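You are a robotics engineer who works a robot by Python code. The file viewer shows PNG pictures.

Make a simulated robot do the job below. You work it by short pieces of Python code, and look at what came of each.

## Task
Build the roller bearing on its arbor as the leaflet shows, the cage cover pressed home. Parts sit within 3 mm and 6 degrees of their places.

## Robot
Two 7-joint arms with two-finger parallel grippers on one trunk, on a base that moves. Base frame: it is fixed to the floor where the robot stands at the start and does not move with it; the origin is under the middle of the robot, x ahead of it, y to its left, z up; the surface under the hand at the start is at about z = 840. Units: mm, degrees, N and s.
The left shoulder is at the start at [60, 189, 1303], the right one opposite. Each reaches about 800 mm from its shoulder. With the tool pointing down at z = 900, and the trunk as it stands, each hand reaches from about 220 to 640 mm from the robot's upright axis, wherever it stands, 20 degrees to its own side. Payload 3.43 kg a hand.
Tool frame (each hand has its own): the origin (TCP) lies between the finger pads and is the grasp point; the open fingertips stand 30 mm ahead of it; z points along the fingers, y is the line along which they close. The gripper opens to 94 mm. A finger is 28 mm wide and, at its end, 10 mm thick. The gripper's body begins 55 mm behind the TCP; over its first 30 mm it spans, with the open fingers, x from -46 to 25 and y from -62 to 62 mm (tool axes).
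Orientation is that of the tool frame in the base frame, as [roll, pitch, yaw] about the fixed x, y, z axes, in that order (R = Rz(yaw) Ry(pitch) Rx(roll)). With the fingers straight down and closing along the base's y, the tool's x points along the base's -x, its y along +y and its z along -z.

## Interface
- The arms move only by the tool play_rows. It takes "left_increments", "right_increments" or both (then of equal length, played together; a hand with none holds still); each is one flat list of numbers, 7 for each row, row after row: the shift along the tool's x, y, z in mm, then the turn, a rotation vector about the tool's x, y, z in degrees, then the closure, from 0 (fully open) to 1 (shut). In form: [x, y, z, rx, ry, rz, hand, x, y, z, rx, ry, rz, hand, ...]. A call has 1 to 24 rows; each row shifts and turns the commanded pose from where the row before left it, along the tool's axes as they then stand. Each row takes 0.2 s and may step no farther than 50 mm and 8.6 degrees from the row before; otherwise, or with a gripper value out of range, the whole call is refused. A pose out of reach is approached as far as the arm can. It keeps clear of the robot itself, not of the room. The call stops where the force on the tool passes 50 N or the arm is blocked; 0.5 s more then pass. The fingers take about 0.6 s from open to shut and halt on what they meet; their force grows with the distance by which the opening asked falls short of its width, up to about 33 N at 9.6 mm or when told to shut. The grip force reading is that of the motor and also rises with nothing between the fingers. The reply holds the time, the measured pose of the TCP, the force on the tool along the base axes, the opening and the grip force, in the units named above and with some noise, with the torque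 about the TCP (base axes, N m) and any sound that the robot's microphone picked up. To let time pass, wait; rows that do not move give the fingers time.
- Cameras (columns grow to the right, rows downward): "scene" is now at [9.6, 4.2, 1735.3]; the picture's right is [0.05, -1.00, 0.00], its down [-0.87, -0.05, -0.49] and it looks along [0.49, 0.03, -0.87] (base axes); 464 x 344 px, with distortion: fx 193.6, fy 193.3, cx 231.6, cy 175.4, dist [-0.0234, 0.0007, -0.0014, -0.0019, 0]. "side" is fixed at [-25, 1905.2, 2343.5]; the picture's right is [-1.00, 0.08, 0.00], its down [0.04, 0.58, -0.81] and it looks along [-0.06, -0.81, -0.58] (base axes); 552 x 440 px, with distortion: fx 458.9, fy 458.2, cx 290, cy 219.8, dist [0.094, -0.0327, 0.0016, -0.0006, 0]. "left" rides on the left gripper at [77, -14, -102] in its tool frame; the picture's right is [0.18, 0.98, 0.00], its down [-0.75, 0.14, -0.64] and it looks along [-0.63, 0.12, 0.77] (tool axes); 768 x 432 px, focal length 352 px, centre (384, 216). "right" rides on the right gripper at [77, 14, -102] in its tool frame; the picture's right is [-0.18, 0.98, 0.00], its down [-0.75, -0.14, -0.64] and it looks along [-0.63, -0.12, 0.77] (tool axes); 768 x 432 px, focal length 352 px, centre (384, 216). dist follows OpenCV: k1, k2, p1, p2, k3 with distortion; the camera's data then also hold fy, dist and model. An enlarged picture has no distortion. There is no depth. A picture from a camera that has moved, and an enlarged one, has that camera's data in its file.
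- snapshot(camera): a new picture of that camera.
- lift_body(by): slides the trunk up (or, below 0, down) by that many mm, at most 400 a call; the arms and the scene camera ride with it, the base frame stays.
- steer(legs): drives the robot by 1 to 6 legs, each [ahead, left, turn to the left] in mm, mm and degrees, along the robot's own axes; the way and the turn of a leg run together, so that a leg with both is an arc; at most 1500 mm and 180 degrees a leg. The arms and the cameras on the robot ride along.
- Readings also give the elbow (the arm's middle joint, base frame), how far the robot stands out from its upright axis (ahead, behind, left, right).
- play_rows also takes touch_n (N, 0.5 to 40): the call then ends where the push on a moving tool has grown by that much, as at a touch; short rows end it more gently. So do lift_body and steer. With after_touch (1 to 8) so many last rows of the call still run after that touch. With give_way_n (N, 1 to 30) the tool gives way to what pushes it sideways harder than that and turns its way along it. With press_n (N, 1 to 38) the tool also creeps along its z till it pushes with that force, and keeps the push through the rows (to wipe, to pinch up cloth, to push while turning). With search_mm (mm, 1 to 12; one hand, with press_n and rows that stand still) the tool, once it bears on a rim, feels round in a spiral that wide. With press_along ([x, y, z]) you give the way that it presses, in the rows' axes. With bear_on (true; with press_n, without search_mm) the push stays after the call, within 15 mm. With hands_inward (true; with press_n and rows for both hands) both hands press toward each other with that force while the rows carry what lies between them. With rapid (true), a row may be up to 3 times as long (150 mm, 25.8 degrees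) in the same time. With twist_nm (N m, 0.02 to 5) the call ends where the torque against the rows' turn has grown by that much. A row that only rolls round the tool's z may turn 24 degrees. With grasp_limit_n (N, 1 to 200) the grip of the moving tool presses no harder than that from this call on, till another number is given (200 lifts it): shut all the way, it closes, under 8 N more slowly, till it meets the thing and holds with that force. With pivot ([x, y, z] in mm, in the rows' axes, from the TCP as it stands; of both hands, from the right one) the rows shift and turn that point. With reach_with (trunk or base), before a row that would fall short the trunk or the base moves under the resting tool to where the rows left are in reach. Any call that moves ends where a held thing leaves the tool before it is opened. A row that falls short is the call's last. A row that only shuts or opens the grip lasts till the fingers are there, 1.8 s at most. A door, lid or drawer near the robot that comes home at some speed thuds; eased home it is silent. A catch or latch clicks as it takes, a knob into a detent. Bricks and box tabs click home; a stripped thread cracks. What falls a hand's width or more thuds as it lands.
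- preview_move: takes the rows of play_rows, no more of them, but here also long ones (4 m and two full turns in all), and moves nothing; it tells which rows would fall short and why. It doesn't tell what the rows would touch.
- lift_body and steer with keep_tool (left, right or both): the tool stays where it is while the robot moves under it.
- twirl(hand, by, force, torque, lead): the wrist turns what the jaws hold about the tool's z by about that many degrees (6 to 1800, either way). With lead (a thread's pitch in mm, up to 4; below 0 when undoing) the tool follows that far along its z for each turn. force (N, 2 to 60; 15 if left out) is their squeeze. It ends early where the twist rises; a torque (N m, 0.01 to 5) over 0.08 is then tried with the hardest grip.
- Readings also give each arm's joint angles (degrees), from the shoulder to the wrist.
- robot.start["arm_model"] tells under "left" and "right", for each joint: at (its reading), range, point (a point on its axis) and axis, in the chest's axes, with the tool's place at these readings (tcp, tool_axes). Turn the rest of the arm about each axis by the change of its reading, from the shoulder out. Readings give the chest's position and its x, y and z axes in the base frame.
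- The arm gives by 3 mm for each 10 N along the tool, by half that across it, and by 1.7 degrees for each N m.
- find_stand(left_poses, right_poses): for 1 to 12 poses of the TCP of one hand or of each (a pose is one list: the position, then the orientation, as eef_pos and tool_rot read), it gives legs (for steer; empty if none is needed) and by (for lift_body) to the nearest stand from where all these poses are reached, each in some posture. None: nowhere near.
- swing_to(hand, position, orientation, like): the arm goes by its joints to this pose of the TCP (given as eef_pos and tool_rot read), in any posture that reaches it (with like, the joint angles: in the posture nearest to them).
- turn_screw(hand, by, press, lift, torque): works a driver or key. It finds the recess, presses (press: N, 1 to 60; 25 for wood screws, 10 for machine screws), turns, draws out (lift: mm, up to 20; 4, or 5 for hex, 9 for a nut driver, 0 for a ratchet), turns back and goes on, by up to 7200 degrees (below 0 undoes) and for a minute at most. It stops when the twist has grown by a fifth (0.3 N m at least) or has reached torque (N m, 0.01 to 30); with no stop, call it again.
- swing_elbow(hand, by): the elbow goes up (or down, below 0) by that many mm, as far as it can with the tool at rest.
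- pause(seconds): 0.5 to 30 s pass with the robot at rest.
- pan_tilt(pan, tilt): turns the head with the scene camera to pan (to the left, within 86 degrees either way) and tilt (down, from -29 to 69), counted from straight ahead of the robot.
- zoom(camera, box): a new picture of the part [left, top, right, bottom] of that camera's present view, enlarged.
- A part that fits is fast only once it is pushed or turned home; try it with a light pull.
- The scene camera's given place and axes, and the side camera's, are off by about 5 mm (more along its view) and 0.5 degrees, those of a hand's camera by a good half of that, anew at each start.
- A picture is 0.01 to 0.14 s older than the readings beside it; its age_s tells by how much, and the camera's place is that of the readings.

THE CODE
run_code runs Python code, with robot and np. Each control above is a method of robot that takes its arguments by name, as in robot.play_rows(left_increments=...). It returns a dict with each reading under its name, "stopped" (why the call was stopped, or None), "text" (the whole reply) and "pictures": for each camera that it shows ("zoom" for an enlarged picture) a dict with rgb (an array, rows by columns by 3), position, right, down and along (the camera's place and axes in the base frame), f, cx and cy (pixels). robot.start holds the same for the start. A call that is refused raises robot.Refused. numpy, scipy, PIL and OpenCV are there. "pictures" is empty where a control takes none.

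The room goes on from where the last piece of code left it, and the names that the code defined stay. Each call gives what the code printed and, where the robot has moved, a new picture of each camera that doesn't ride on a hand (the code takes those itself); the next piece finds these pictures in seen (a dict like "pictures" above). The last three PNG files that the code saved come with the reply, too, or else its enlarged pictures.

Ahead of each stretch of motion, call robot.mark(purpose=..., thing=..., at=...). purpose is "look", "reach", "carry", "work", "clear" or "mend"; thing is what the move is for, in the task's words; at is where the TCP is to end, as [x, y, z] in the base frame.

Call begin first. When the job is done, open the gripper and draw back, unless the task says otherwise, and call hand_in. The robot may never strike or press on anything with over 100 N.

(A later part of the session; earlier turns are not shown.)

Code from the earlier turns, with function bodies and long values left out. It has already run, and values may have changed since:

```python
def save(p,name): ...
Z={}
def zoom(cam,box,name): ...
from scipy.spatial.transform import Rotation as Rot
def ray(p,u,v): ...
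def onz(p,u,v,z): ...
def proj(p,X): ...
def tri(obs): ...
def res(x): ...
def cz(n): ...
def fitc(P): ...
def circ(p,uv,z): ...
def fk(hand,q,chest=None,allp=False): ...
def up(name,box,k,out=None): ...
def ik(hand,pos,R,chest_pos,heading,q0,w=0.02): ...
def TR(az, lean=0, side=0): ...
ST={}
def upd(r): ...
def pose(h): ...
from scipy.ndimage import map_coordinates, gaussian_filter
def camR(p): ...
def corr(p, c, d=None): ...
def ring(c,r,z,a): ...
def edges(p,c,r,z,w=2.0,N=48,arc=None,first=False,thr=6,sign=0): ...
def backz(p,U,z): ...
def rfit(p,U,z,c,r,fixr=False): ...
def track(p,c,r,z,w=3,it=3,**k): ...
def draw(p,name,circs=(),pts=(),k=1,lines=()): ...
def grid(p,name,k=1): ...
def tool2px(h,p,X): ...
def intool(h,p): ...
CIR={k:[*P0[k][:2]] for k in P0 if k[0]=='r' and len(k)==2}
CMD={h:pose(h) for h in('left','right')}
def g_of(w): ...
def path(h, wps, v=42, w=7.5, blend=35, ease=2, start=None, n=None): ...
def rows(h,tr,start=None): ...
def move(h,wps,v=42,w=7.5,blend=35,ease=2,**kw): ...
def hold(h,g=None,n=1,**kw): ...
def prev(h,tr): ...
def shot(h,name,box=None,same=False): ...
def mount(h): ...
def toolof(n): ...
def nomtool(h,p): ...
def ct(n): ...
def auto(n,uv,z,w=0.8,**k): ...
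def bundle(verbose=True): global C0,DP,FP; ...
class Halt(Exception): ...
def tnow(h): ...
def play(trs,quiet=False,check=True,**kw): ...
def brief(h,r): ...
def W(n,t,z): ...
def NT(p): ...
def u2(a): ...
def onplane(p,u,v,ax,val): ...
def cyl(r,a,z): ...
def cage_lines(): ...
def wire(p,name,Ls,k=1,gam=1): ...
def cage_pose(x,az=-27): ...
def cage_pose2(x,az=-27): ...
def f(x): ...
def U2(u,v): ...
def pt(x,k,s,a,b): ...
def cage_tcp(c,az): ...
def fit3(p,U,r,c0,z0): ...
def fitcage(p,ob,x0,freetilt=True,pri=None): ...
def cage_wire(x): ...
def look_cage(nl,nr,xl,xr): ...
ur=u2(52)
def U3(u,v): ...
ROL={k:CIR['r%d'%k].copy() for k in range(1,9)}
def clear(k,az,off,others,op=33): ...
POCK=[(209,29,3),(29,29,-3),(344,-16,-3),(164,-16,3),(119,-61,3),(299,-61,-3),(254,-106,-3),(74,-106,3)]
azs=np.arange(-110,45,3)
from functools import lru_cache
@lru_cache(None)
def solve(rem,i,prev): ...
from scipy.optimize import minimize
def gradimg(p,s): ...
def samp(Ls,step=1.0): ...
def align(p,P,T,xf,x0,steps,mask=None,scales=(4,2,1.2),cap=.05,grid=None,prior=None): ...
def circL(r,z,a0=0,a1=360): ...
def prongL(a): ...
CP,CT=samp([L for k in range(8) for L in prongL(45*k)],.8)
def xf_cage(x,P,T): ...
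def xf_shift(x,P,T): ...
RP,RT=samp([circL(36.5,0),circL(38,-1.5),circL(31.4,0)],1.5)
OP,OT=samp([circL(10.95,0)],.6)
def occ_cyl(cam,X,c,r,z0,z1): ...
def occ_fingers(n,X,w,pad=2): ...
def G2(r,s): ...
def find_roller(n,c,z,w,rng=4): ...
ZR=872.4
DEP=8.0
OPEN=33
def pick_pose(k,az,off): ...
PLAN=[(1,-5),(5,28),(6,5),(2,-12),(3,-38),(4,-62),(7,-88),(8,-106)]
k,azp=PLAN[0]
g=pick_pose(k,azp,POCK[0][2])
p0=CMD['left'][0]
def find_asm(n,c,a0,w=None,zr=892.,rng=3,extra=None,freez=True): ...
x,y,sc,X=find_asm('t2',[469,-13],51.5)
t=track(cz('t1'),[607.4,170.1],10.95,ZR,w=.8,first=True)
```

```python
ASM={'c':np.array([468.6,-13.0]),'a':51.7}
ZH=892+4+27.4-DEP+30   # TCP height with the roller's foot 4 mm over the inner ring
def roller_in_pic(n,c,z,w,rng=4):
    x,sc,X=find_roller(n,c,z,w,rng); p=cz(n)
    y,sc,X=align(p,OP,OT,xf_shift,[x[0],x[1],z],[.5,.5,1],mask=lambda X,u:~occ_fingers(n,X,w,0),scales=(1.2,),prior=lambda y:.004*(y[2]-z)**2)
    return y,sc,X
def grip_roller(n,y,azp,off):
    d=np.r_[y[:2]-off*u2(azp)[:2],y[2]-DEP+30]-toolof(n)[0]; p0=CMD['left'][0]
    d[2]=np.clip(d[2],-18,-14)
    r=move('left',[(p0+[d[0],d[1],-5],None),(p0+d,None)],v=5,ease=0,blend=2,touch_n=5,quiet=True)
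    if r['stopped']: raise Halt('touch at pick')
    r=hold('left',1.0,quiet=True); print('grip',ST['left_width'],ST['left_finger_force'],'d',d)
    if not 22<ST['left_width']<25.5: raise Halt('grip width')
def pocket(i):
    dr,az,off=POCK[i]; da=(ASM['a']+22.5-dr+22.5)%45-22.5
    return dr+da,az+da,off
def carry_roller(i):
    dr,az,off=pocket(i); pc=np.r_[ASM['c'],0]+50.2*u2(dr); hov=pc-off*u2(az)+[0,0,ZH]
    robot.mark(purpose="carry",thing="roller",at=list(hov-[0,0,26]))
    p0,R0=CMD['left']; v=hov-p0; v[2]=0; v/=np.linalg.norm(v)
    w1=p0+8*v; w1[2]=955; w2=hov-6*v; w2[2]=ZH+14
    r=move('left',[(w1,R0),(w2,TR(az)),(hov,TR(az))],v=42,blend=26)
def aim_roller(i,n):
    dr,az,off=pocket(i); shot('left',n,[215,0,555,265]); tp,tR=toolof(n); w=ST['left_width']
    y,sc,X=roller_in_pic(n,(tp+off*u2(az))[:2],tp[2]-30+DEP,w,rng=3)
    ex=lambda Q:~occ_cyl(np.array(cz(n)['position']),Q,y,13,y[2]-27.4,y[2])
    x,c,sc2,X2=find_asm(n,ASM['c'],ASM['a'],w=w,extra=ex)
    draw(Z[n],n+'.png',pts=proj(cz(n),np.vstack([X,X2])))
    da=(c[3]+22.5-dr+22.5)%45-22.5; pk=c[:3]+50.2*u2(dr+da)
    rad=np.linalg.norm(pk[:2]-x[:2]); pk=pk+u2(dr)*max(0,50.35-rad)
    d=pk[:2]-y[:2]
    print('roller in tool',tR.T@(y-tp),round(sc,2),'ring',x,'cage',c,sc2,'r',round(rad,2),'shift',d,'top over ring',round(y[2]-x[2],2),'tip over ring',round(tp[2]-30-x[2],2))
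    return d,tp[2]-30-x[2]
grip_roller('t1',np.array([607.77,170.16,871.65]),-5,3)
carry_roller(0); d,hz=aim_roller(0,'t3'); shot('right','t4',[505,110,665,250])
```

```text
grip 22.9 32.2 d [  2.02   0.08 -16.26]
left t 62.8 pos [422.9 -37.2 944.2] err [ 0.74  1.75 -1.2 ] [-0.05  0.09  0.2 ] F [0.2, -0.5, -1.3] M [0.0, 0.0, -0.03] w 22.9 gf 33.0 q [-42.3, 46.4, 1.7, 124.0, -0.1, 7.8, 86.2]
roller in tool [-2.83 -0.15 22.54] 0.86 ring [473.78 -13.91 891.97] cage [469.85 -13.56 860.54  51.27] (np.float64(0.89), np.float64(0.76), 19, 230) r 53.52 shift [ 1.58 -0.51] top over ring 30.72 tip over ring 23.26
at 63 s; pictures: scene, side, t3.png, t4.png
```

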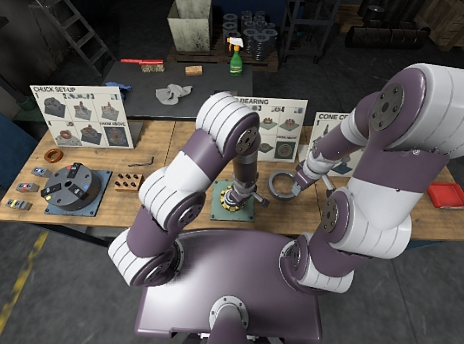

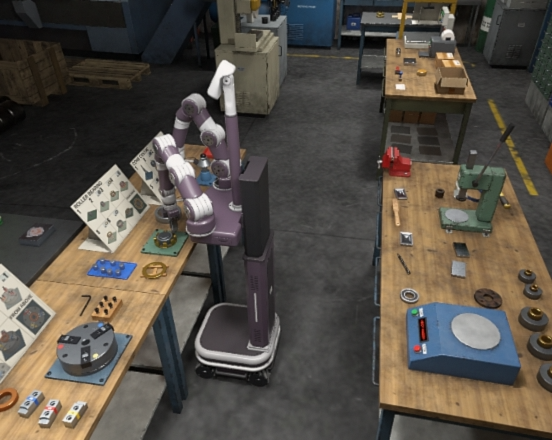

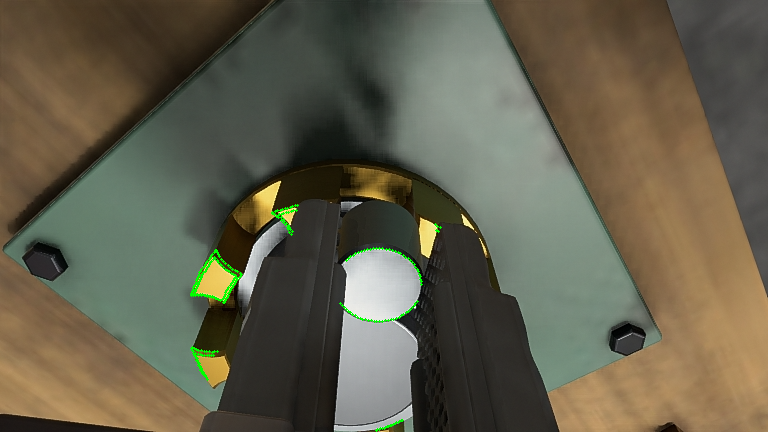

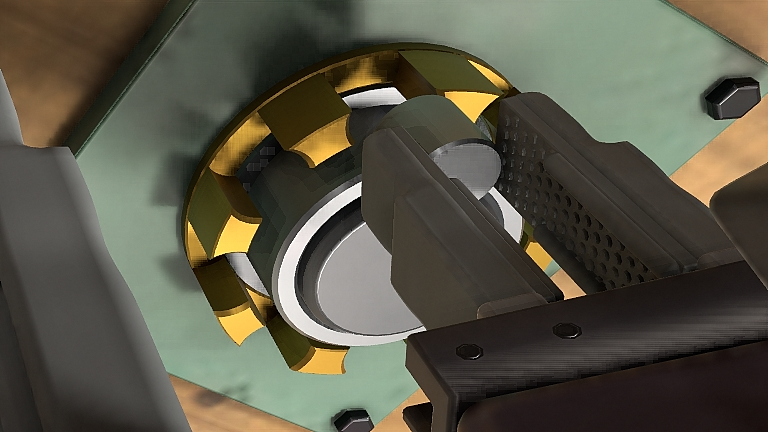

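```python
def cage_model(cam,c,a0):
    ca=np.degrees(np.arctan2(cam[1]-c[1],cam[0]-c[0]))-a0; dist=np.linalg.norm(np.array(cam[:2])-np.array(c[:2])); half=np.degrees(np.arccos(min(1,56/dist)))
    Ls=[L for k in range(8) for L in prongL(45*k)]
    if half>20: Ls+=[circL(56.07,0,ca-half,ca+half),circL(56.9,-.8,ca-half,ca+half)]
    for k in range(8):
        for s in(1,-1):
            a=45*k+s*10.75
            if abs((a-ca+180)%360-180)<half+5: Ls.append(np.array([cyl(56.07,a,0),cyl(56.07,a,24.6)]))
    return samp(Ls,.8)
def find_cage(n,c,a0,w=None,zb=861.,extra=None,rng=3,zsig=.004):
    p=cz(n); cam=np.array(p['position']); P,T=cage_model(cam,c,a0)
    def m(X,u):
        ok=~occ_cyl(cam,X,c,38.5,862,892)&~occ_cyl(cam,X,c,29,892,898)
        if w is not None: ok&=~occ_fingers(n,X,w,.5)
        if extra: ok&=extra(X)
        return ok
    y,sc,Y=align(p,P,T,xf_cage,[c[0],c[1],zb,a0],[1,1,1,1],mask=m,grid=[np.r_[d,0,a] for d in G2(rng,.75) for a in(-1.5,0,1.5)],scales=(3,1.3),prior=lambda y:zsig*(y[2]-zb)**2)
    return y,sc,Y
n='t3'; shot('left','t5',[270,80,470,250]); n='t5'; tp,tR=toolof(n); w=ST['left_width']
y,sc,X=roller_in_pic(n,(tp+3*u2(29))[:2],tp[2]-22,w,rng=3)
ex=lambda Q:~occ_cyl(np.array(cz(n)['position']),Q,y,12.5,y[2]-27.4,y[2])
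c,sc2,Y=find_cage(n,ASM['c'],ASM['a'],w=w,extra=ex); print(y,c,sc2,len(Y),tp)
print('pocket',c[:3]+50.2*u2(c[3]+157.5))
q=dict(Z[n]); q['rgb']=255*(q['rgb']/255.)**.7; draw(q,'t5.png',pts=proj(cz(n),np.vstack([X,Y])),k=2,circs=[(y,11.95,y[2]-26.4)])
c2,sc2,Y=find_cage('t2',ASM['c'],ASM['a']); print(c2,sc2)
pr=cz('t4'); t=auto('t4',[(437,153),(470,140),(500,160),(492,188),(478,199)],923,w=1); print(t and (t[0],t[1]))
```

```text
[424.43 -37.14 922.56] [469.15 -13.77 861.62  51.32] 0.6774135985569616 785 [421.74 -38.5  945.23]
pocket [425.17 -37.96 861.62]
[467.85 -14.65 860.98  51.84] 0.6958929316134325
(array([423.67, -36.36]), np.float64(11.04892297802857))
at 63 s; pictures: t5.png
```

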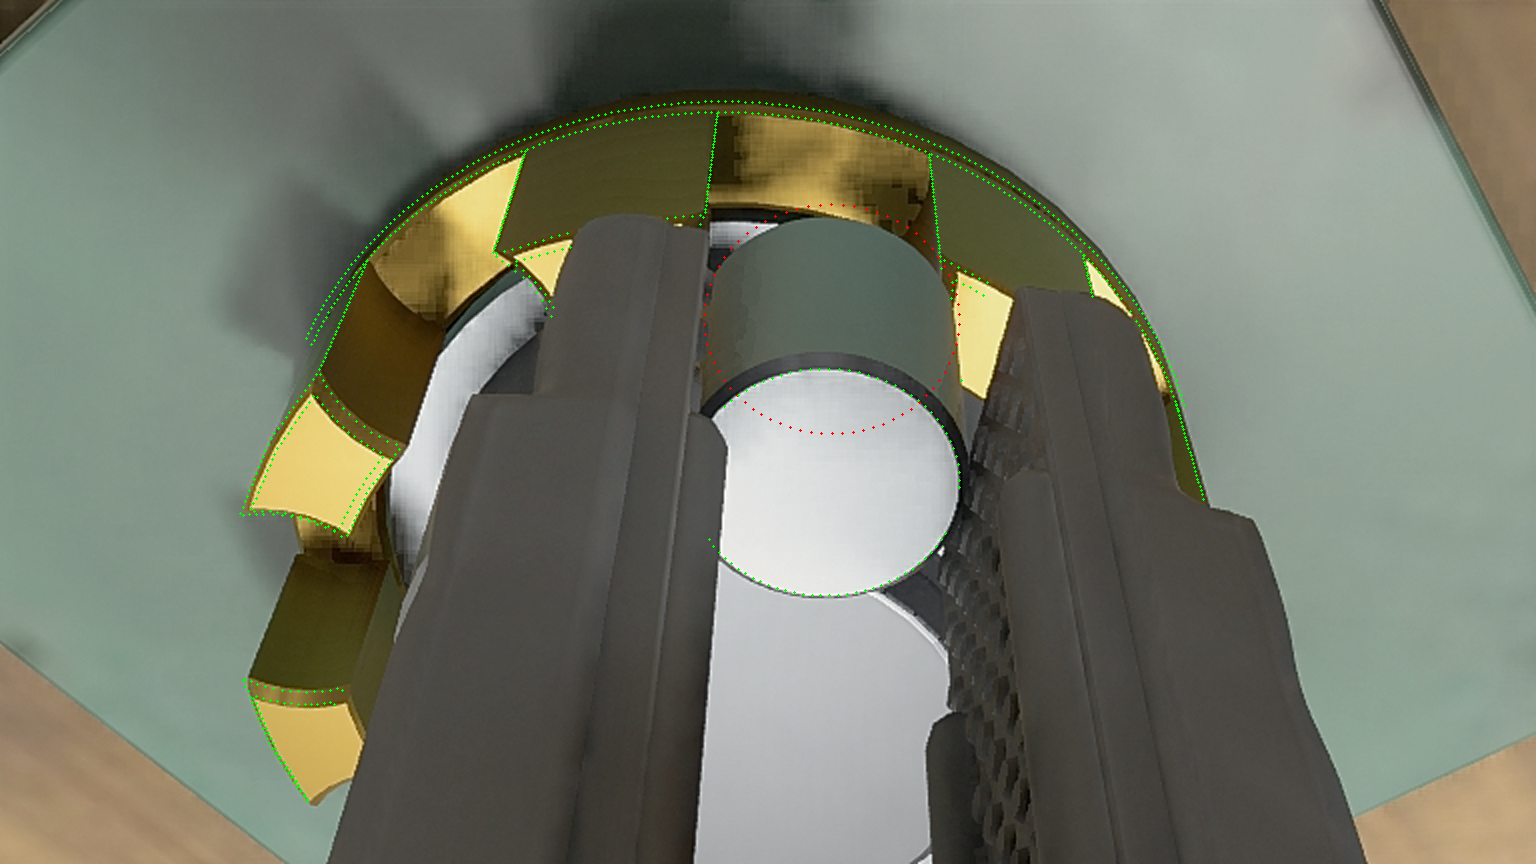

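```python
def roller_h(n,y,az):
    p=cz(n); P,T=samp([circL(11.95,0,az+180-60,az+180+60)],.5)
    x,sc,_=align(p,P,T,lambda x,P,T:(P+[y[0],y[1],y[2]-x[0]],T),[25],[1],grid=[np.array([d]) for d in np.arange(-4,4,.5)],scales=(1.5,)); return x[0]+1,round(sc,2)
print('height',roller_h('t1',np.array([607.77,170.16,871.65]),-5),roller_h('t5',y,29))
def insert(d,down):
    p0=CMD['left'][0]+[d[0],d[1],0]
    r=move('left',[(p0+[0,0,-2],None),(p0+[0,0,-down],None)],v=5,ease=0,blend=1,touch_n=7)
    return r
r=insert([0.8,-1.0],(945.23-30)-(861.6+29.2))
shot('left','t6',[270,80,470,250]); shot('right','t7',[505,110,665,250])
```

```text
height (np.float64(25.59375), np.float64(0.64)) (np.float64(25.6875), np.float64(0.84))
left t 64.6 pos [424.  -39.  920.6] err [ 1.04  0.95 -0.37] [-0.05  0.09  0.2 ] F [0.2, 0.1, -0.7] M [-0.01, -0.02, 0.01] w 22.9 gf 33.5 q [-42.3, 50.2, 3.0, 121.5, -0.2, 5.3, 86.4]
at 65 s; pictures: scene, side, t6.png, t7.png
```

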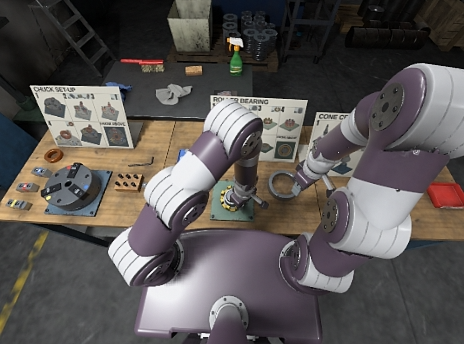

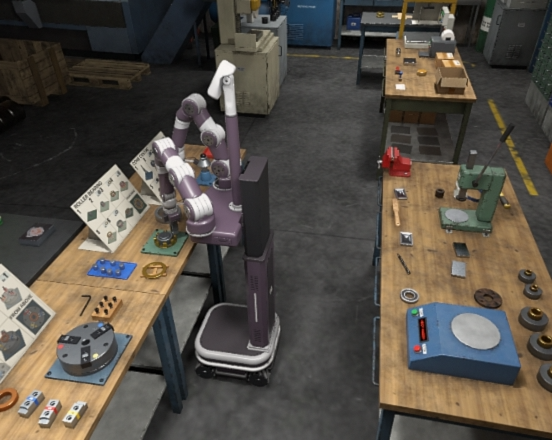

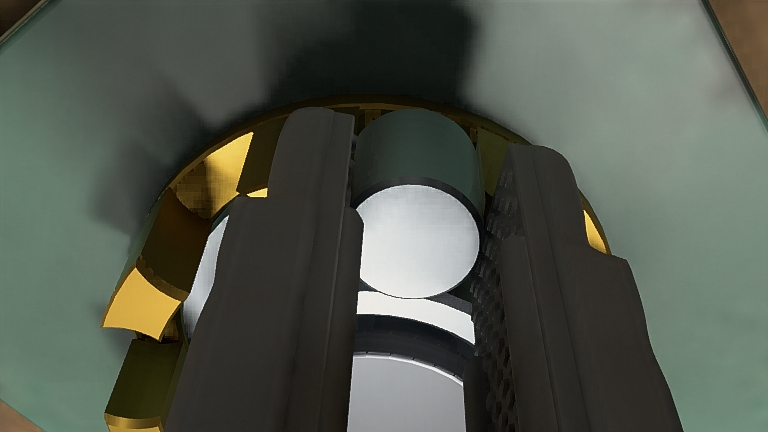

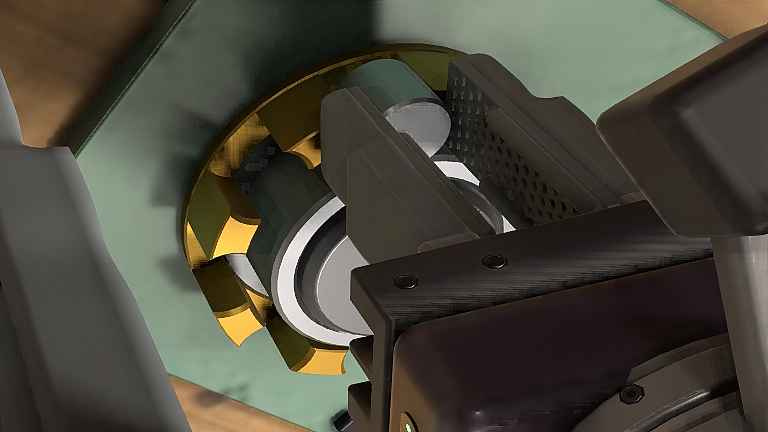

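```python
RH=25.6; ZH=892+4+RH-DEP+30
def release(): 
    robot.mark(purpose="clear",thing="roller",at=list(CMD['left'][0]+[0,0,25]))
    return hold('left',g_of(OPEN),quiet=True)
def reach_roller(i,n):
    k,azp=PLAN[i]; off=POCK[i][2]; g=pick_pose(k,azp,off)
    robot.mark(purpose="reach",thing="roller",at=list(g))
    p0,R0=CMD['left']; v=g-p0; v[2]=0; v/=np.linalg.norm(v)
    w1=p0+2*v; w1[2]=950; w2=g-8*v; w2[2]=936
    r=move('left',[(w1,R0),(w2,TR(azp)),(g+[0,0,16],TR(azp))],v=42,blend=16,quiet=True)
    shot('left',n,[300,60,470,230]); y,sc,X=roller_in_pic(n,ROL[k],ZR,OPEN); draw(Z[n],n+'.png',pts=proj(cz(n),X))
    print('roller',k,y,round(sc,2),'expected',ROL[k],'tcp',toolof(n)[0])
    if sc<.6 or np.linalg.norm(y[:2]-ROL[k])>4: raise Halt('roller not where expected')
    return y
def check_asm(n,placed):
    shot('right',n,[522,120,640,232]); p=cz(n); cam=np.array(p['position'])
    def ex(Q):
        ok=np.ones(len(Q),bool)
        for j in placed: ok&=~occ_cyl(cam,Q,np.r_[ASM['c'],0]+50.2*u2(pocket(j)[0]),12.3,861,886.5)
        return ok
    c,sc,Y=find_cage(n,ASM['c'],ASM['a'],extra=ex); x,sc1,X=align(p,RP,RT,xf_shift,[c[0],c[1],892],[1,1,1],mask=lambda X,u:~occ_cyl(cam,X,c,28.5,892,898),grid=[np.r_[d,0] for d in G2(3,.75)],scales=(3,1.5),prior=lambda x:.002*(x[2]-892)**2)
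    print('cage',c,round(sc,2),'ring',x,round(sc1,2)); ASM['a']=c[3]
    draw(p,n+'.png',circs=[(c[:3]+50.2*u2(pocket(j)[0]),10.95,c[2]+RH) for j in placed]); return c,x
release(); y=reach_roller(1,'u1'); check_asm('u2',[0])
```

```text
roller 5 [695.8  137.66 871.53] 0.88 expected [693.5  138.51] tcp [695.14 139.1  910.64]
cage [470.03 -12.5  861.45  51.83] 0.68 ring [470.53 -11.61 892.66] 0.82
at 69 s; pictures: scene, side, u1.png, u2.png
```

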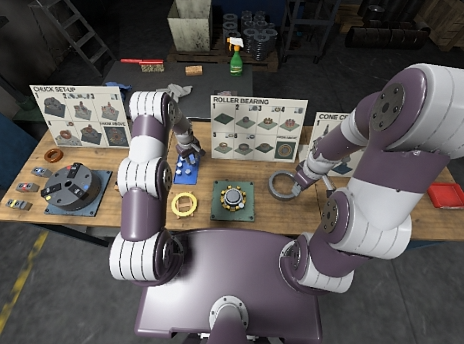

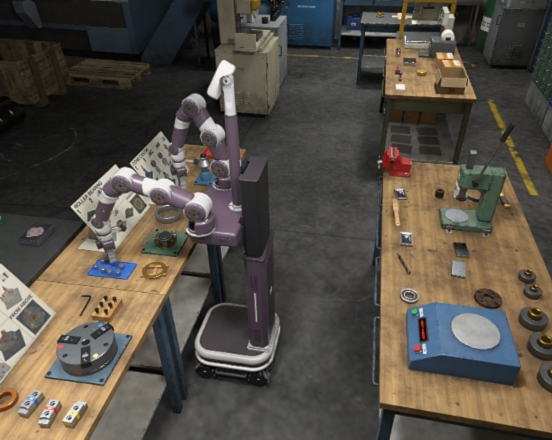

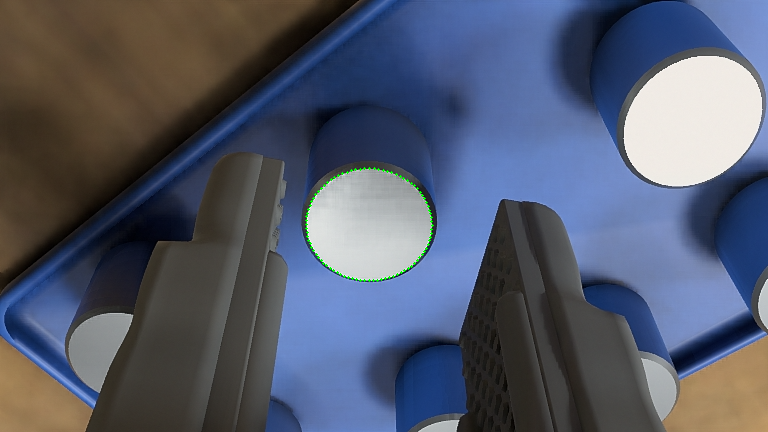

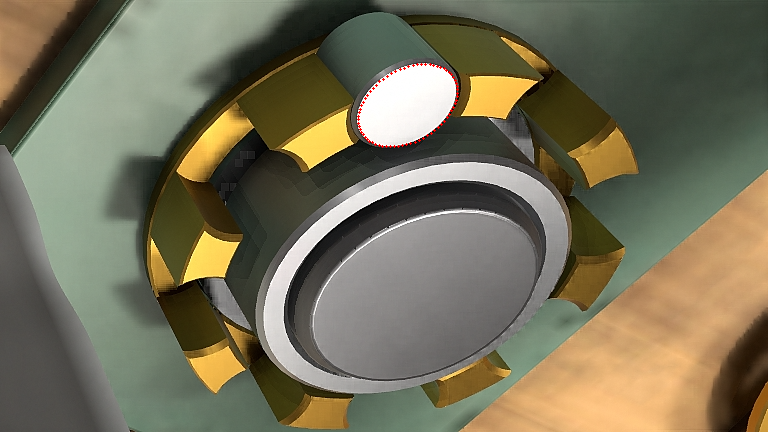

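```python
ASM['c']=np.array([469.0,-13.4]); PLACED=[0]
def aim_roller(i,n):
    dr,az,off=pocket(i); shot('left',n,[270,80,470,250] if off>0 else [215,0,555,240]); tp,tR=toolof(n); w=ST['left_width']
    y,sc,X=roller_in_pic(n,(tp+off*u2(az))[:2],tp[2]-30+DEP,w,rng=3); cam=np.array(cz(n)['position'])
    def ex(Q):
        ok=~occ_cyl(cam,Q,y,12.5,y[2]-RH,y[2])
        for j in PLACED: ok&=~occ_cyl(cam,Q,np.r_[ASM['c'],0]+50.2*u2(pocket(j)[0]),12.3,861,886.5)
        return ok
    c,sc2,Y=find_cage(n,ASM['c'],ASM['a'],w=w,extra=ex,rng=3.75)
    q=dict(Z[n]); q['rgb']=255*(q['rgb']/255.)**.7; draw(q,n+'.png',pts=proj(cz(n),np.vstack([X,Y])))
    da=(c[3]+22.5-dr+22.5)%45-22.5; pk=c[:3]+50.35*u2(dr+da); d=pk[:2]-y[:2]; down=tp[2]-30-(c[2]+27.6)
    print('roller in tool',tR.T@(y-tp),round(sc,2),'cage',c,round(sc2,2),len(Y),'shift',d,'down',round(down,1))
    ok=sc>.6 and sc2>.55 and np.linalg.norm(d)<3.5 and abs(c[3]-ASM['a'])<1.3 and 21<down<29
    return d,down,ok
grip_roller('u1',y,PLAN[1][1],POCK[1][2]); carry_roller(1); d,down,ok=aim_roller(1,'u3'); print(ok)
```

```text
grip 22.6 33.2 d [  3.31  -0.03 -17.11]
left t 72.9 pos [514.9  13.4 943.7] err [-0.48  0.74  0.1 ] [ 0.05 -0.09  0.07] F [0.1, -0.5, -1.2] M [0.0, -0.04, 0.01] w 22.6 gf 32.5 q [-25.0, 45.7, 6.0, 116.1, -0.6, 12.1, 69.5]
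roller in tool [ 2.68 -0.24 22.45] 0.86 cage [469.54 -13.39 861.68  52.05] 0.7 441 shift [ 1.53 -0.66] down 23.7
True
at 73 s; pictures: scene, side, u3.png
```

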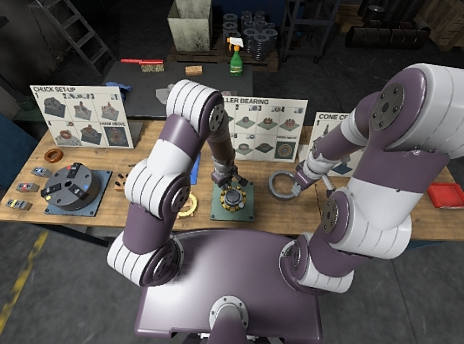

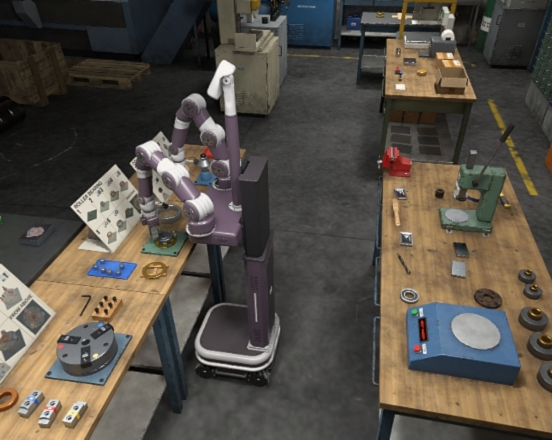

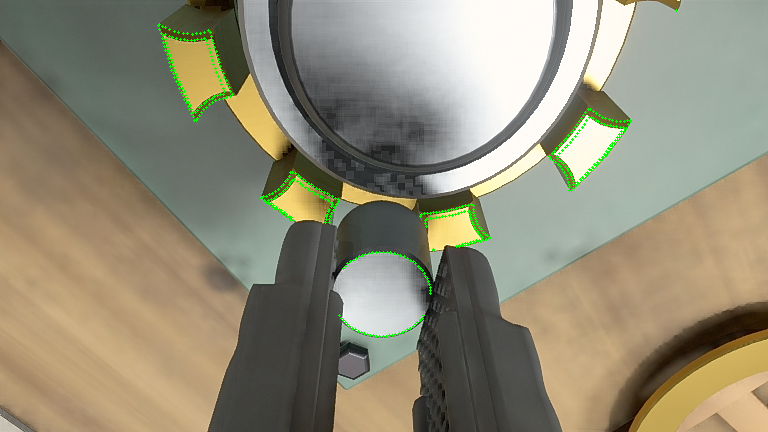

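```python
def place(i,d,down,n):
    r=insert(d,down)
    if r['stopped']:
        shot('left',n,[270,80,470,250]); shot('right',n+'r',[505,110,665,250]); raise Halt('touch at insert')
    release(); PLACED.append(i)
place(1,d+0.4*u2(29)[:2],down,'u4'); y=reach_roller(2,'v1'); check_asm('v2',PLACED)
```

```text
left t 74.4 pos [517.3  11.2 919. ] err [ 0.04 -0.99 -0.87] [ 0.05 -0.09  0.07] F [0.6, 1.1, 0.0] M [0.01, -0.03, -0.02] w 22.6 gf 32.9 q [-25.0, 49.5, 7.1, 113.3, -0.9, 10.1, 69.8]
roller 6 [730.05 187.43 871.01] 0.8 expected [726.04 186.85] tcp [730.18 187.17 909.31]
Traceback (most recent call last):
  File "code69", line 7, in <module>
    place(1,d+0.4*u2(29)[:2],down,'u4'); y=reach_roller(2,'v1'); check_asm('v2',PLACED)
                                           ~~~~~~~~~~~~^^^^^^^^
  File "code67", line 14, in reach_roller
    if sc<.6 or np.linalg.norm(y[:2]-ROL[k])>4: raise Halt('roller not where expected')
                                                ^^^^^^^^^^^^^^^^^^^^^^^^^^^^^^^^^^^^^^^
Halt: roller not where expected
at 78 s; pictures: scene, side, v1.png
```

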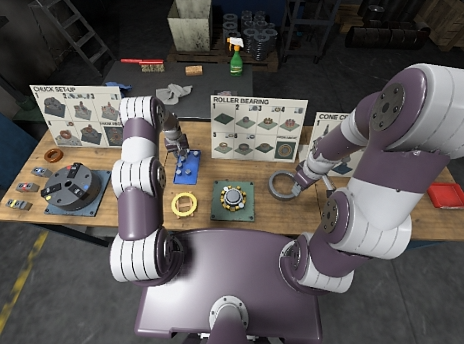

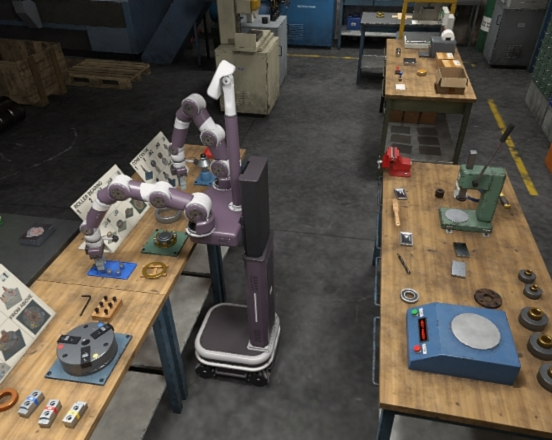

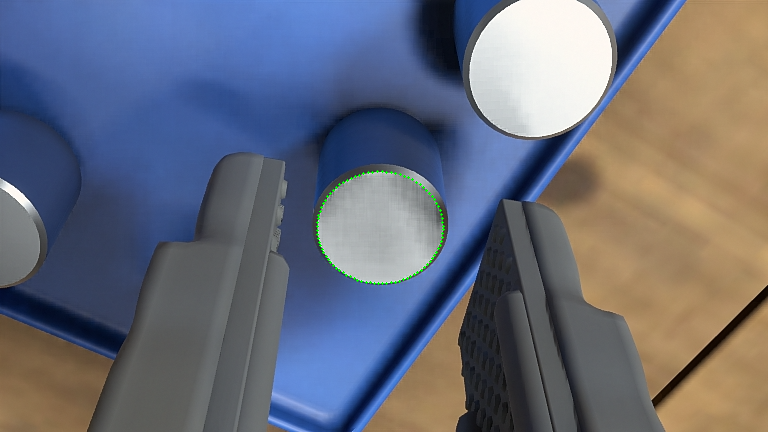

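```python
for k,dx in((2,1.2),(3,1.2),(4,2.2),(7,2.8),(8,2.8)): ROL[k]=ROL[k]+[dx,0]
check_asm('v2',PLACED)
def reach_roller(i,n):
    k,azp=PLAN[i]; off=POCK[i][2]; g=pick_pose(k,azp,off)
    robot.mark(purpose="reach",thing="roller",at=list(g))
    p0,R0=CMD['left']; v=g-p0; v[2]=0; v/=np.linalg.norm(v)
    w1=p0+2*v; w1[2]=950; w2=g-8*v; w2[2]=936
    r=move('left',[(w1,R0),(w2,TR(azp)),(g+[0,0,16],TR(azp))],v=42,blend=16,quiet=True)
    shot('left',n,[300,60,470,230]); y,sc,X=roller_in_pic(n,ROL[k],ZR,OPEN,rng=5); draw(Z[n],n+'.png',pts=proj(cz(n),X))
    print('roller',k,y,round(sc,2),'expected',ROL[k],'tcp',toolof(n)[0])
    if sc<.65 or np.linalg.norm(y[:2]-ROL[k])>5.5: raise Halt('roller not where expected')
    return y
grip_roller('v1',np.array([730.05,187.43,871.01]),PLAN[2][1],POCK[2][2]); carry_roller(2); d,down,ok=aim_roller(2,'v3'); print(ok)
```

```text
cage [470.14 -12.7  861.62  51.42] 0.69 ring [470.63 -11.57 892.46] 0.83
grip 23.0 32.8 d [  2.86   0.52 -16.3 ]
left t 82.5 pos [518.4 -28.3 943.7] err [-1.72 -0.16  0.1 ] [-0.1   0.03 -0.22] F [-0.5, -0.3, -1.3] M [0.02, 0.01, 0.03] w 23.0 gf 32.8 q [-29.2, 46.0, 9.3, 106.7, 0.3, 17.8, 27.1]
roller in tool [ 2.4  -0.02 21.94] 0.63 cage [470.84 -14.56 862.24  51.54] 0.61 453 shift [ 2.36 -0.14] down 24.7
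True
at 83 s; pictures: scene, side, v2.png, v3.png
```

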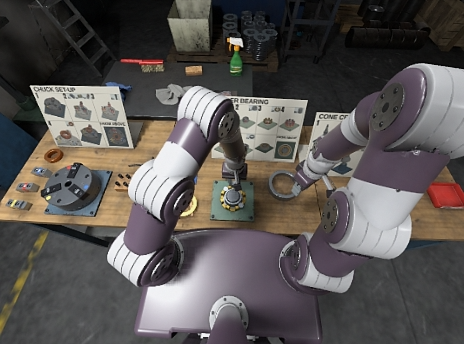

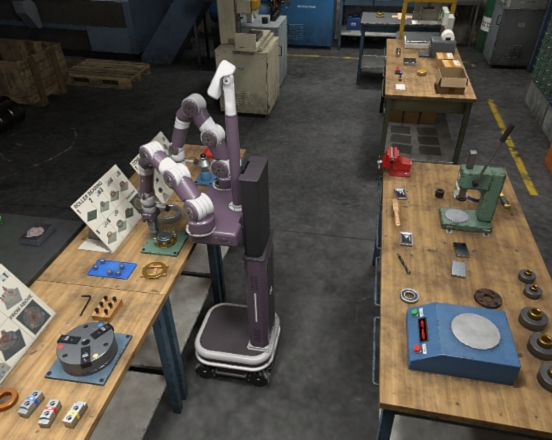

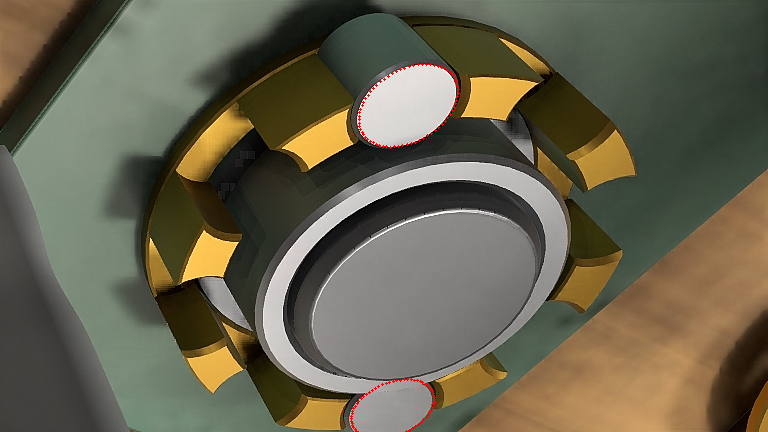

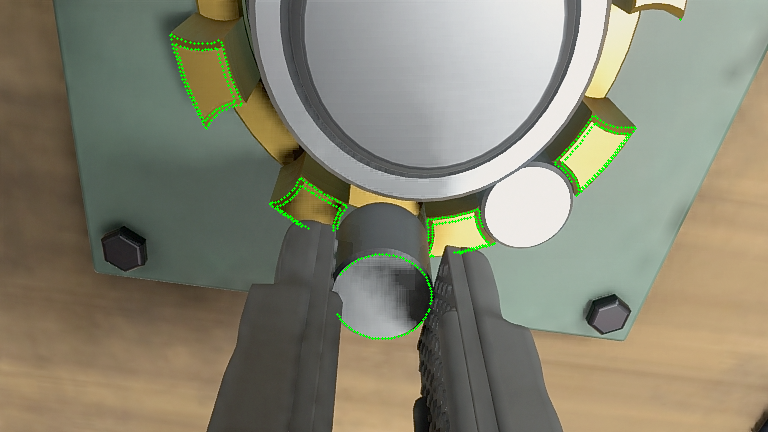

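```python
def cycle(i,tag):
    y=reach_roller(i,tag+'1'); check_asm(tag+'2',PLACED)
    grip_roller(tag+'1',y,PLAN[i][1],POCK[i][2]); carry_roller(i); return aim_roller(i,tag+'3')
ASM['c']=np.array([469.7,-13.4])
place(2,d,down,'v4'); d,down,ok=cycle(3,'x'); print(ok)
```

```text
left t 84.0 pos [522.7 -28.4 933.1] err [ 0.22 -0.12 14.25] [-0.1   0.03 -0.22] F [0.2, -1.3, -0.3] M [-0.05, 0.01, 0.03] w 23.0 gf 32.4 q [-28.8, 47.6, 9.7, 105.3, 0.4, 17.2, 26.7]
    ["stopped in row 5 (left hand): the force on the tool changed by as much as was asked; the commanded pose now lies on the row's line, as far along as the tool got"]
Traceback (most recent call last):
  File "code71", line 6, in <module>
    place(2,d,down,'v4'); d,down,ok=cycle(3,'x'); print(ok)
    ~~~~~^^^^^^^^^^^^^^^
  File "code69", line 5, in place
    shot('left',n,[270,80,470,250]); shot('right',n+'r',[505,110,665,250]); raise Halt('touch at insert')
                                                                            ^^^^^^^^^^^^^^^^^^^^^^^^^^^^^
Halt: touch at insert
at 84 s; pictures: scene, side, v4.png, v4r.png
```

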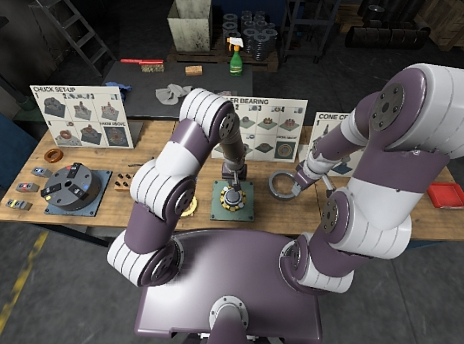

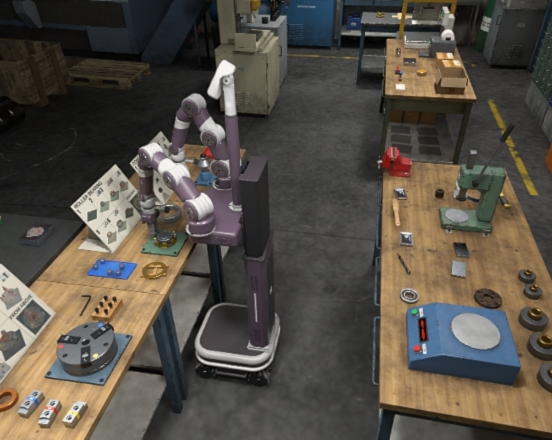

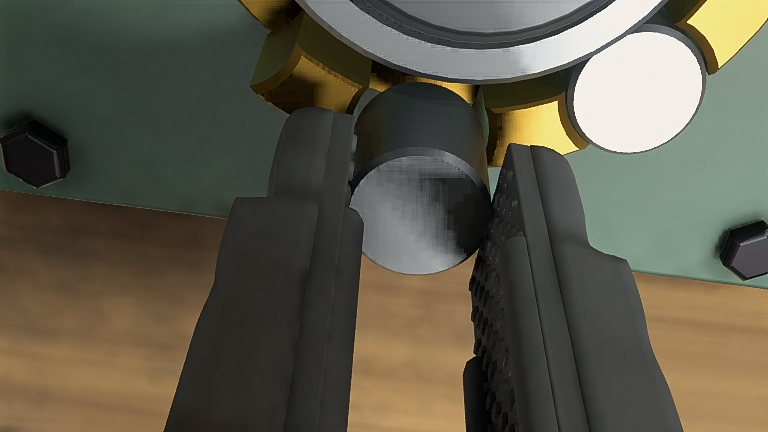

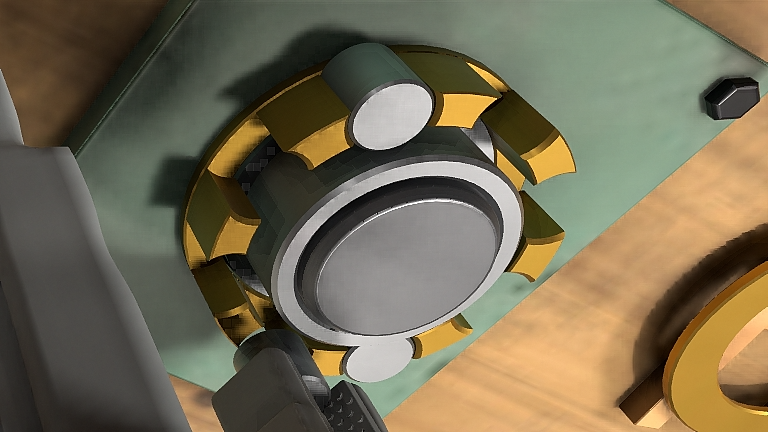

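```python
d,down,ok=aim_roller(2,'v5')
n='v5'; tp,tR=toolof(n); p=cz(n); cam=np.array(p['position'])
x,sc1,X=align(p,RP,RT,xf_shift,[470,-13,892],[1,1,1],mask=lambda X,u:~occ_cyl(cam,X,[470,-13],28.5,892,898),grid=[np.r_[d_,0] for d_ in G2(3,.75)],scales=(3,1.5),prior=lambda x:.002*(x[2]-892)**2)
y,sc,_=roller_in_pic(n,(tp-3*u2(-16))[:2],tp[2]-22,23,rng=3); print(x,y,np.linalg.norm(y[:2]-x[:2]),tp, roller_h(n,y,-16))
```

```text
roller in tool [ 2.32 -0.07 22.06] 0.64 cage [469.78 -14.86 860.69  51.53] 0.62 411 shift [-1.53  0.23] down 14.0
[469.55 -14.2  891.35] [519.72 -28.94 910.27] 52.29596735276991 [521.97 -29.47 932.33] (np.float64(25.5), np.float64(0.8))
at 84 s; pictures: v5.png
```

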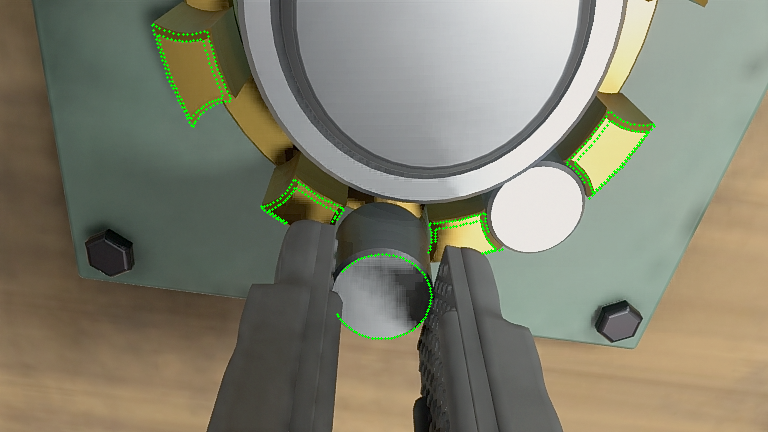

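```python
CMD['left']=(np.array([522.4,-28.6,933.0]),TR(pocket(2)[1]))
p0=CMD['left'][0]+[-1.75,0.3,0]
r=move('left',[(p0+[0,0,0.3],None),(p0+[0,0,-14],None)],v=3,ease=0,blend=.3,touch_n=7)
if r['stopped']: raise Halt('touch')
release(); PLACED.append(2)
def carry_roller(i):
    dr,az,off=pocket(i); pc=np.r_[ASM['c'],0]+50.2*u2(dr); hov=pc-off*u2(az)+[0,0,ZH]
    robot.mark(purpose="carry",thing="roller",at=list(hov-[0,0,24]))
    p0,R0=CMD['left']; v=hov-p0; v[2]=0; v/=np.linalg.norm(v)
    w1=p0+8*v; w1[2]=955; w2=hov-3*v; w2[2]=ZH+16
    tr=path('left',[(w1,R0),(w2,TR(az)),(hov+[0,0,5],TR(az))],v=42,blend=24)
    tr+=[(hov+[0,0,1.5],TR(az),1.0),(hov,TR(az),1.0)]
    r=play({'left':tr})
d,down,ok=cycle(3,'x'); print(ok, tnow('left')[0])
```

```text
left t 85.5 pos [520.6 -26.6 920. ] err [-0.05  1.7   1.  ] [-0.12 -0.07 -0.12] F [0.8, 0.8, -1.2] M [-0.01, 0.0, 0.0] w 23.0 gf 33.3 q [-29.0, 49.5, 10.5, 104.4, 0.3, 15.5, 26.9]
roller 2 [648.46 167.49 871.6 ] 0.82 expected [647.63 167.9 ] tcp [644.22 168.13 910.42]
cage [469.77 -13.68 861.32  51.75] 0.7 ring [470.17 -12.52 891.89] 0.81
grip 22.7 32.9 d [  1.3   -0.02 -16.83]
left t 92.8 pos [418.9   1.7 944. ] err [0.4  0.66 0.4 ] [ 0.27  0.23 -0.05] F [-0.4, -0.1, -1.1] M [-0.01, 0.04, 0.0] w 22.7 gf 32.8 q [-38.7, 34.6, 20.5, 120.8, -0.3, 4.4, 37.6]
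roller in tool [-3.23 -0.38 23.37] 0.78 cage [469.48 -14.5  861.62  51.02] 0.66 608 shift [0.75 0.03] down 25.1
True [417.49   0.87 944.29]
at 93 s; pictures: scene, side, x1.png, x2.png, x3.png
```

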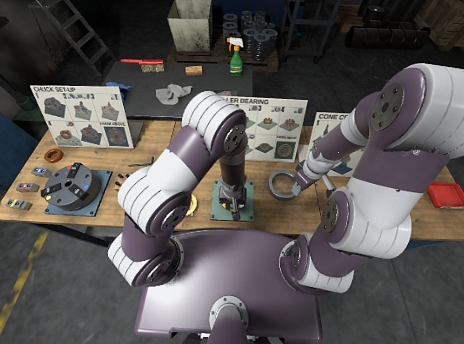

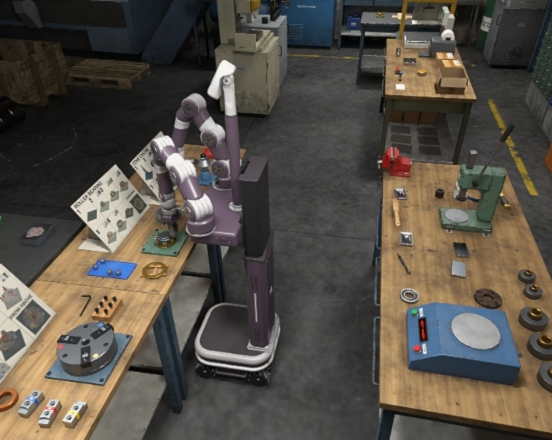

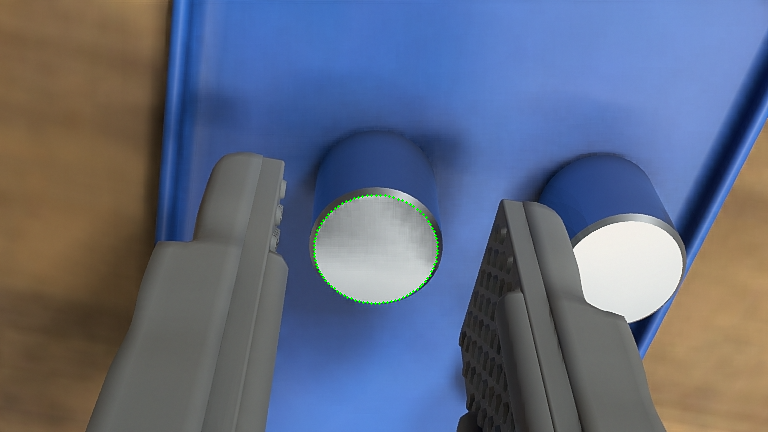

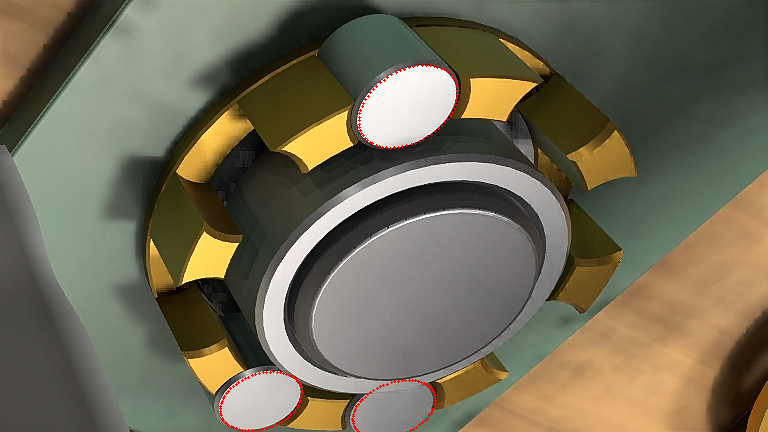

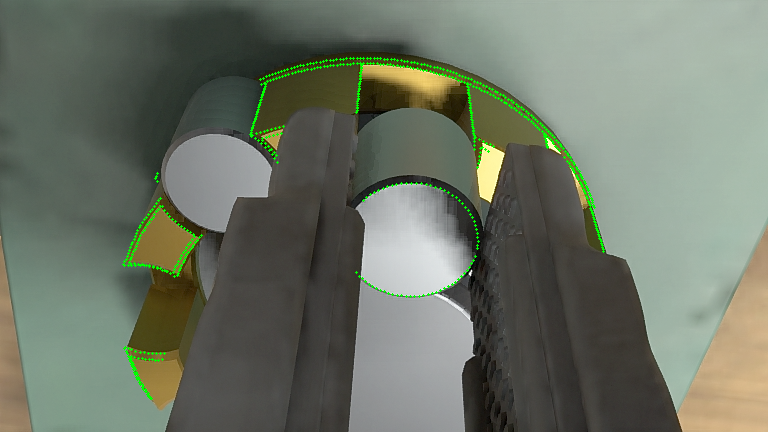

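```python
ASM['c']=np.array([469.5,-13.8])
place(3,d,down,'x4'); d,down,ok=cycle(4,'y'); print(ok)
```

```text
left t 94.5 pos [419.5   1.8 919.2] err [0.26 0.73 0.67] [ 0.27  0.23 -0.05] F [-0.2, -0.6, -0.6] M [0.01, -0.04, -0.02] w 22.7 gf 33.0 q [-38.6, 39.7, 20.7, 119.0, -1.1, 0.9, 38.4]
roller 3 [653.38 213.78 871.32] 0.72 expected [653.73 212.13] tcp [648.77 213.59 910.86]
cage [469.79 -13.5  861.23  51.61] 0.7 ring [470.25 -12.73 892.03] 0.82
grip 22.6 32.8 d [  2.25   2.03 -17.54]
left t 103.5 pos [443.3  34.3 943.7] err [-0.32  1.62  0.1 ] [ 0.09  0.05 -0.01] F [0.3, -0.7, 0.0] M [-0.01, -0.04, 0.02] w 22.6 gf 33.2 q [-30.8, 32.5, 23.8, 120.6, -1.6, 3.1, -13.9]
roller in tool [-2.31  0.8  21.84] 0.41 cage [469.1  -12.37 861.09  51.41] 0.6 590 shift [-0.61  0.38] down 24.2
False
at 104 s; pictures: scene, side, y1.png, y2.png, y3.png
```

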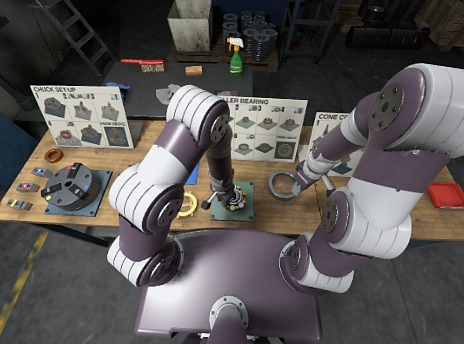

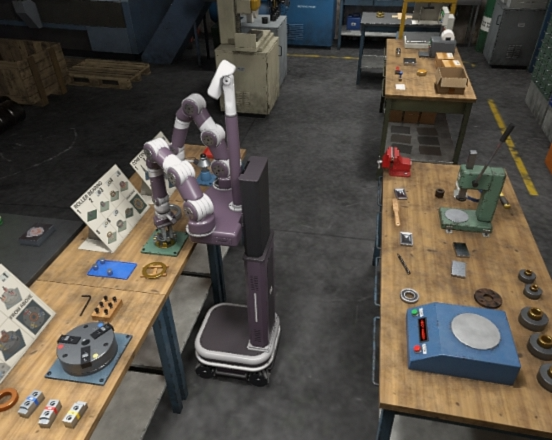

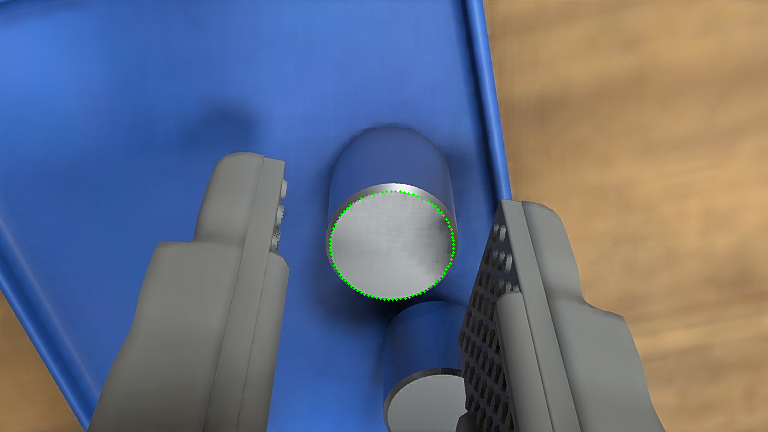

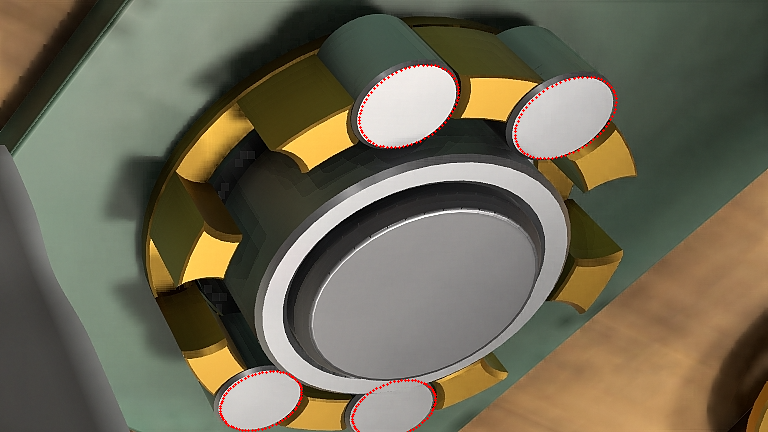

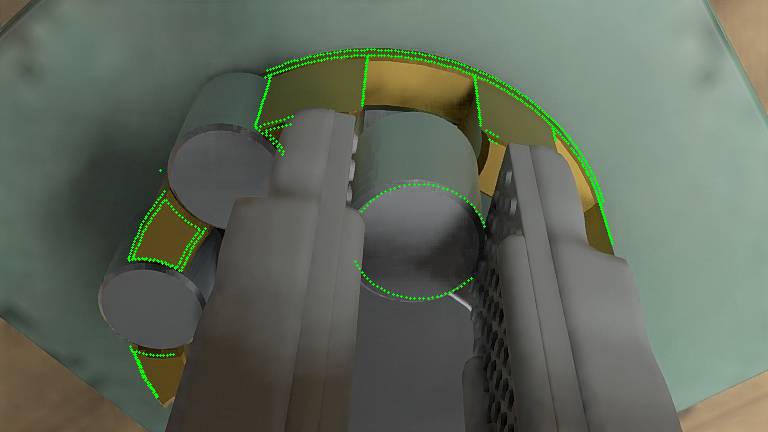

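```python
def held_roller(n,az,off,w):
    tp,tR=toolof(n); p=cz(n)
    P,T=samp([circL(10.95,0),circL(11.95,-1,az+180-80,az+180+80),circL(11.95,-(RH-1),az+180-65,az+180+65)],.5)
    xf=lambda x,P,T:(P+tp+tR@x,T)
    x,sc,X=align(p,P,T,xf,[-off,-.15,30-DEP],[1,.4,1],mask=lambda X,u:~occ_fingers(n,X,w,0),grid=[np.array([a,0,b]) for a in np.arange(-2.5,2.6,.5) for b in(-1,0,1)],scales=(2,1.2),prior=lambda x:.05*(x[1]+.15)**2+.004*(x[2]-30+DEP)**2)
    return tp+tR@x,sc,X
def aim_roller(i,n):
    dr,az,off=pocket(i); shot('left',n,[270,80,470,250] if off>0 else [215,0,555,240]); tp,tR=toolof(n); w=ST['left_width']
    y,sc,X=held_roller(n,az,off,w); cam=np.array(cz(n)['position'])
    def ex(Q):
        ok=~occ_cyl(cam,Q,y,12.5,y[2]-RH,y[2])
        for j in PLACED: ok&=~occ_cyl(cam,Q,np.r_[ASM['c'],0]+50.2*u2(pocket(j)[0]),12.3,861,886.5)
        return ok
    c,sc2,Y=find_cage(n,ASM['c'],ASM['a'],w=w,extra=ex,rng=3.75)
    q=dict(Z[n]); q['rgb']=255*(q['rgb']/255.)**.7; draw(q,n+'.png',pts=proj(cz(n),np.vstack([X,Y])))
    da=(c[3]+22.5-dr+22.5)%45-22.5; pk=c[:3]+50.35*u2(dr+da); d=pk[:2]-y[:2]; down=tp[2]-30-(c[2]+27.6)
    print('roller in tool',tR.T@(y-tp),round(sc,2),'cage',c,round(sc2,2),len(Y),'shift',d,'down',round(down,1))
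    ok=sc>.45 and sc2>.55 and np.linalg.norm(d)<3.5 and abs(c[3]-ASM['a'])<1.3 and 21<down<29
    return d,down,ok
d,down,ok=aim_roller(4,'y4'); print(ok)
```

```text
roller in tool [-3.56 -0.15 22.65] 0.61 cage [469.12 -12.43 860.94  51.33] 0.6 601 shift [-0.3   1.91] down 24.4
True
at 104 s; pictures: y4.png
```

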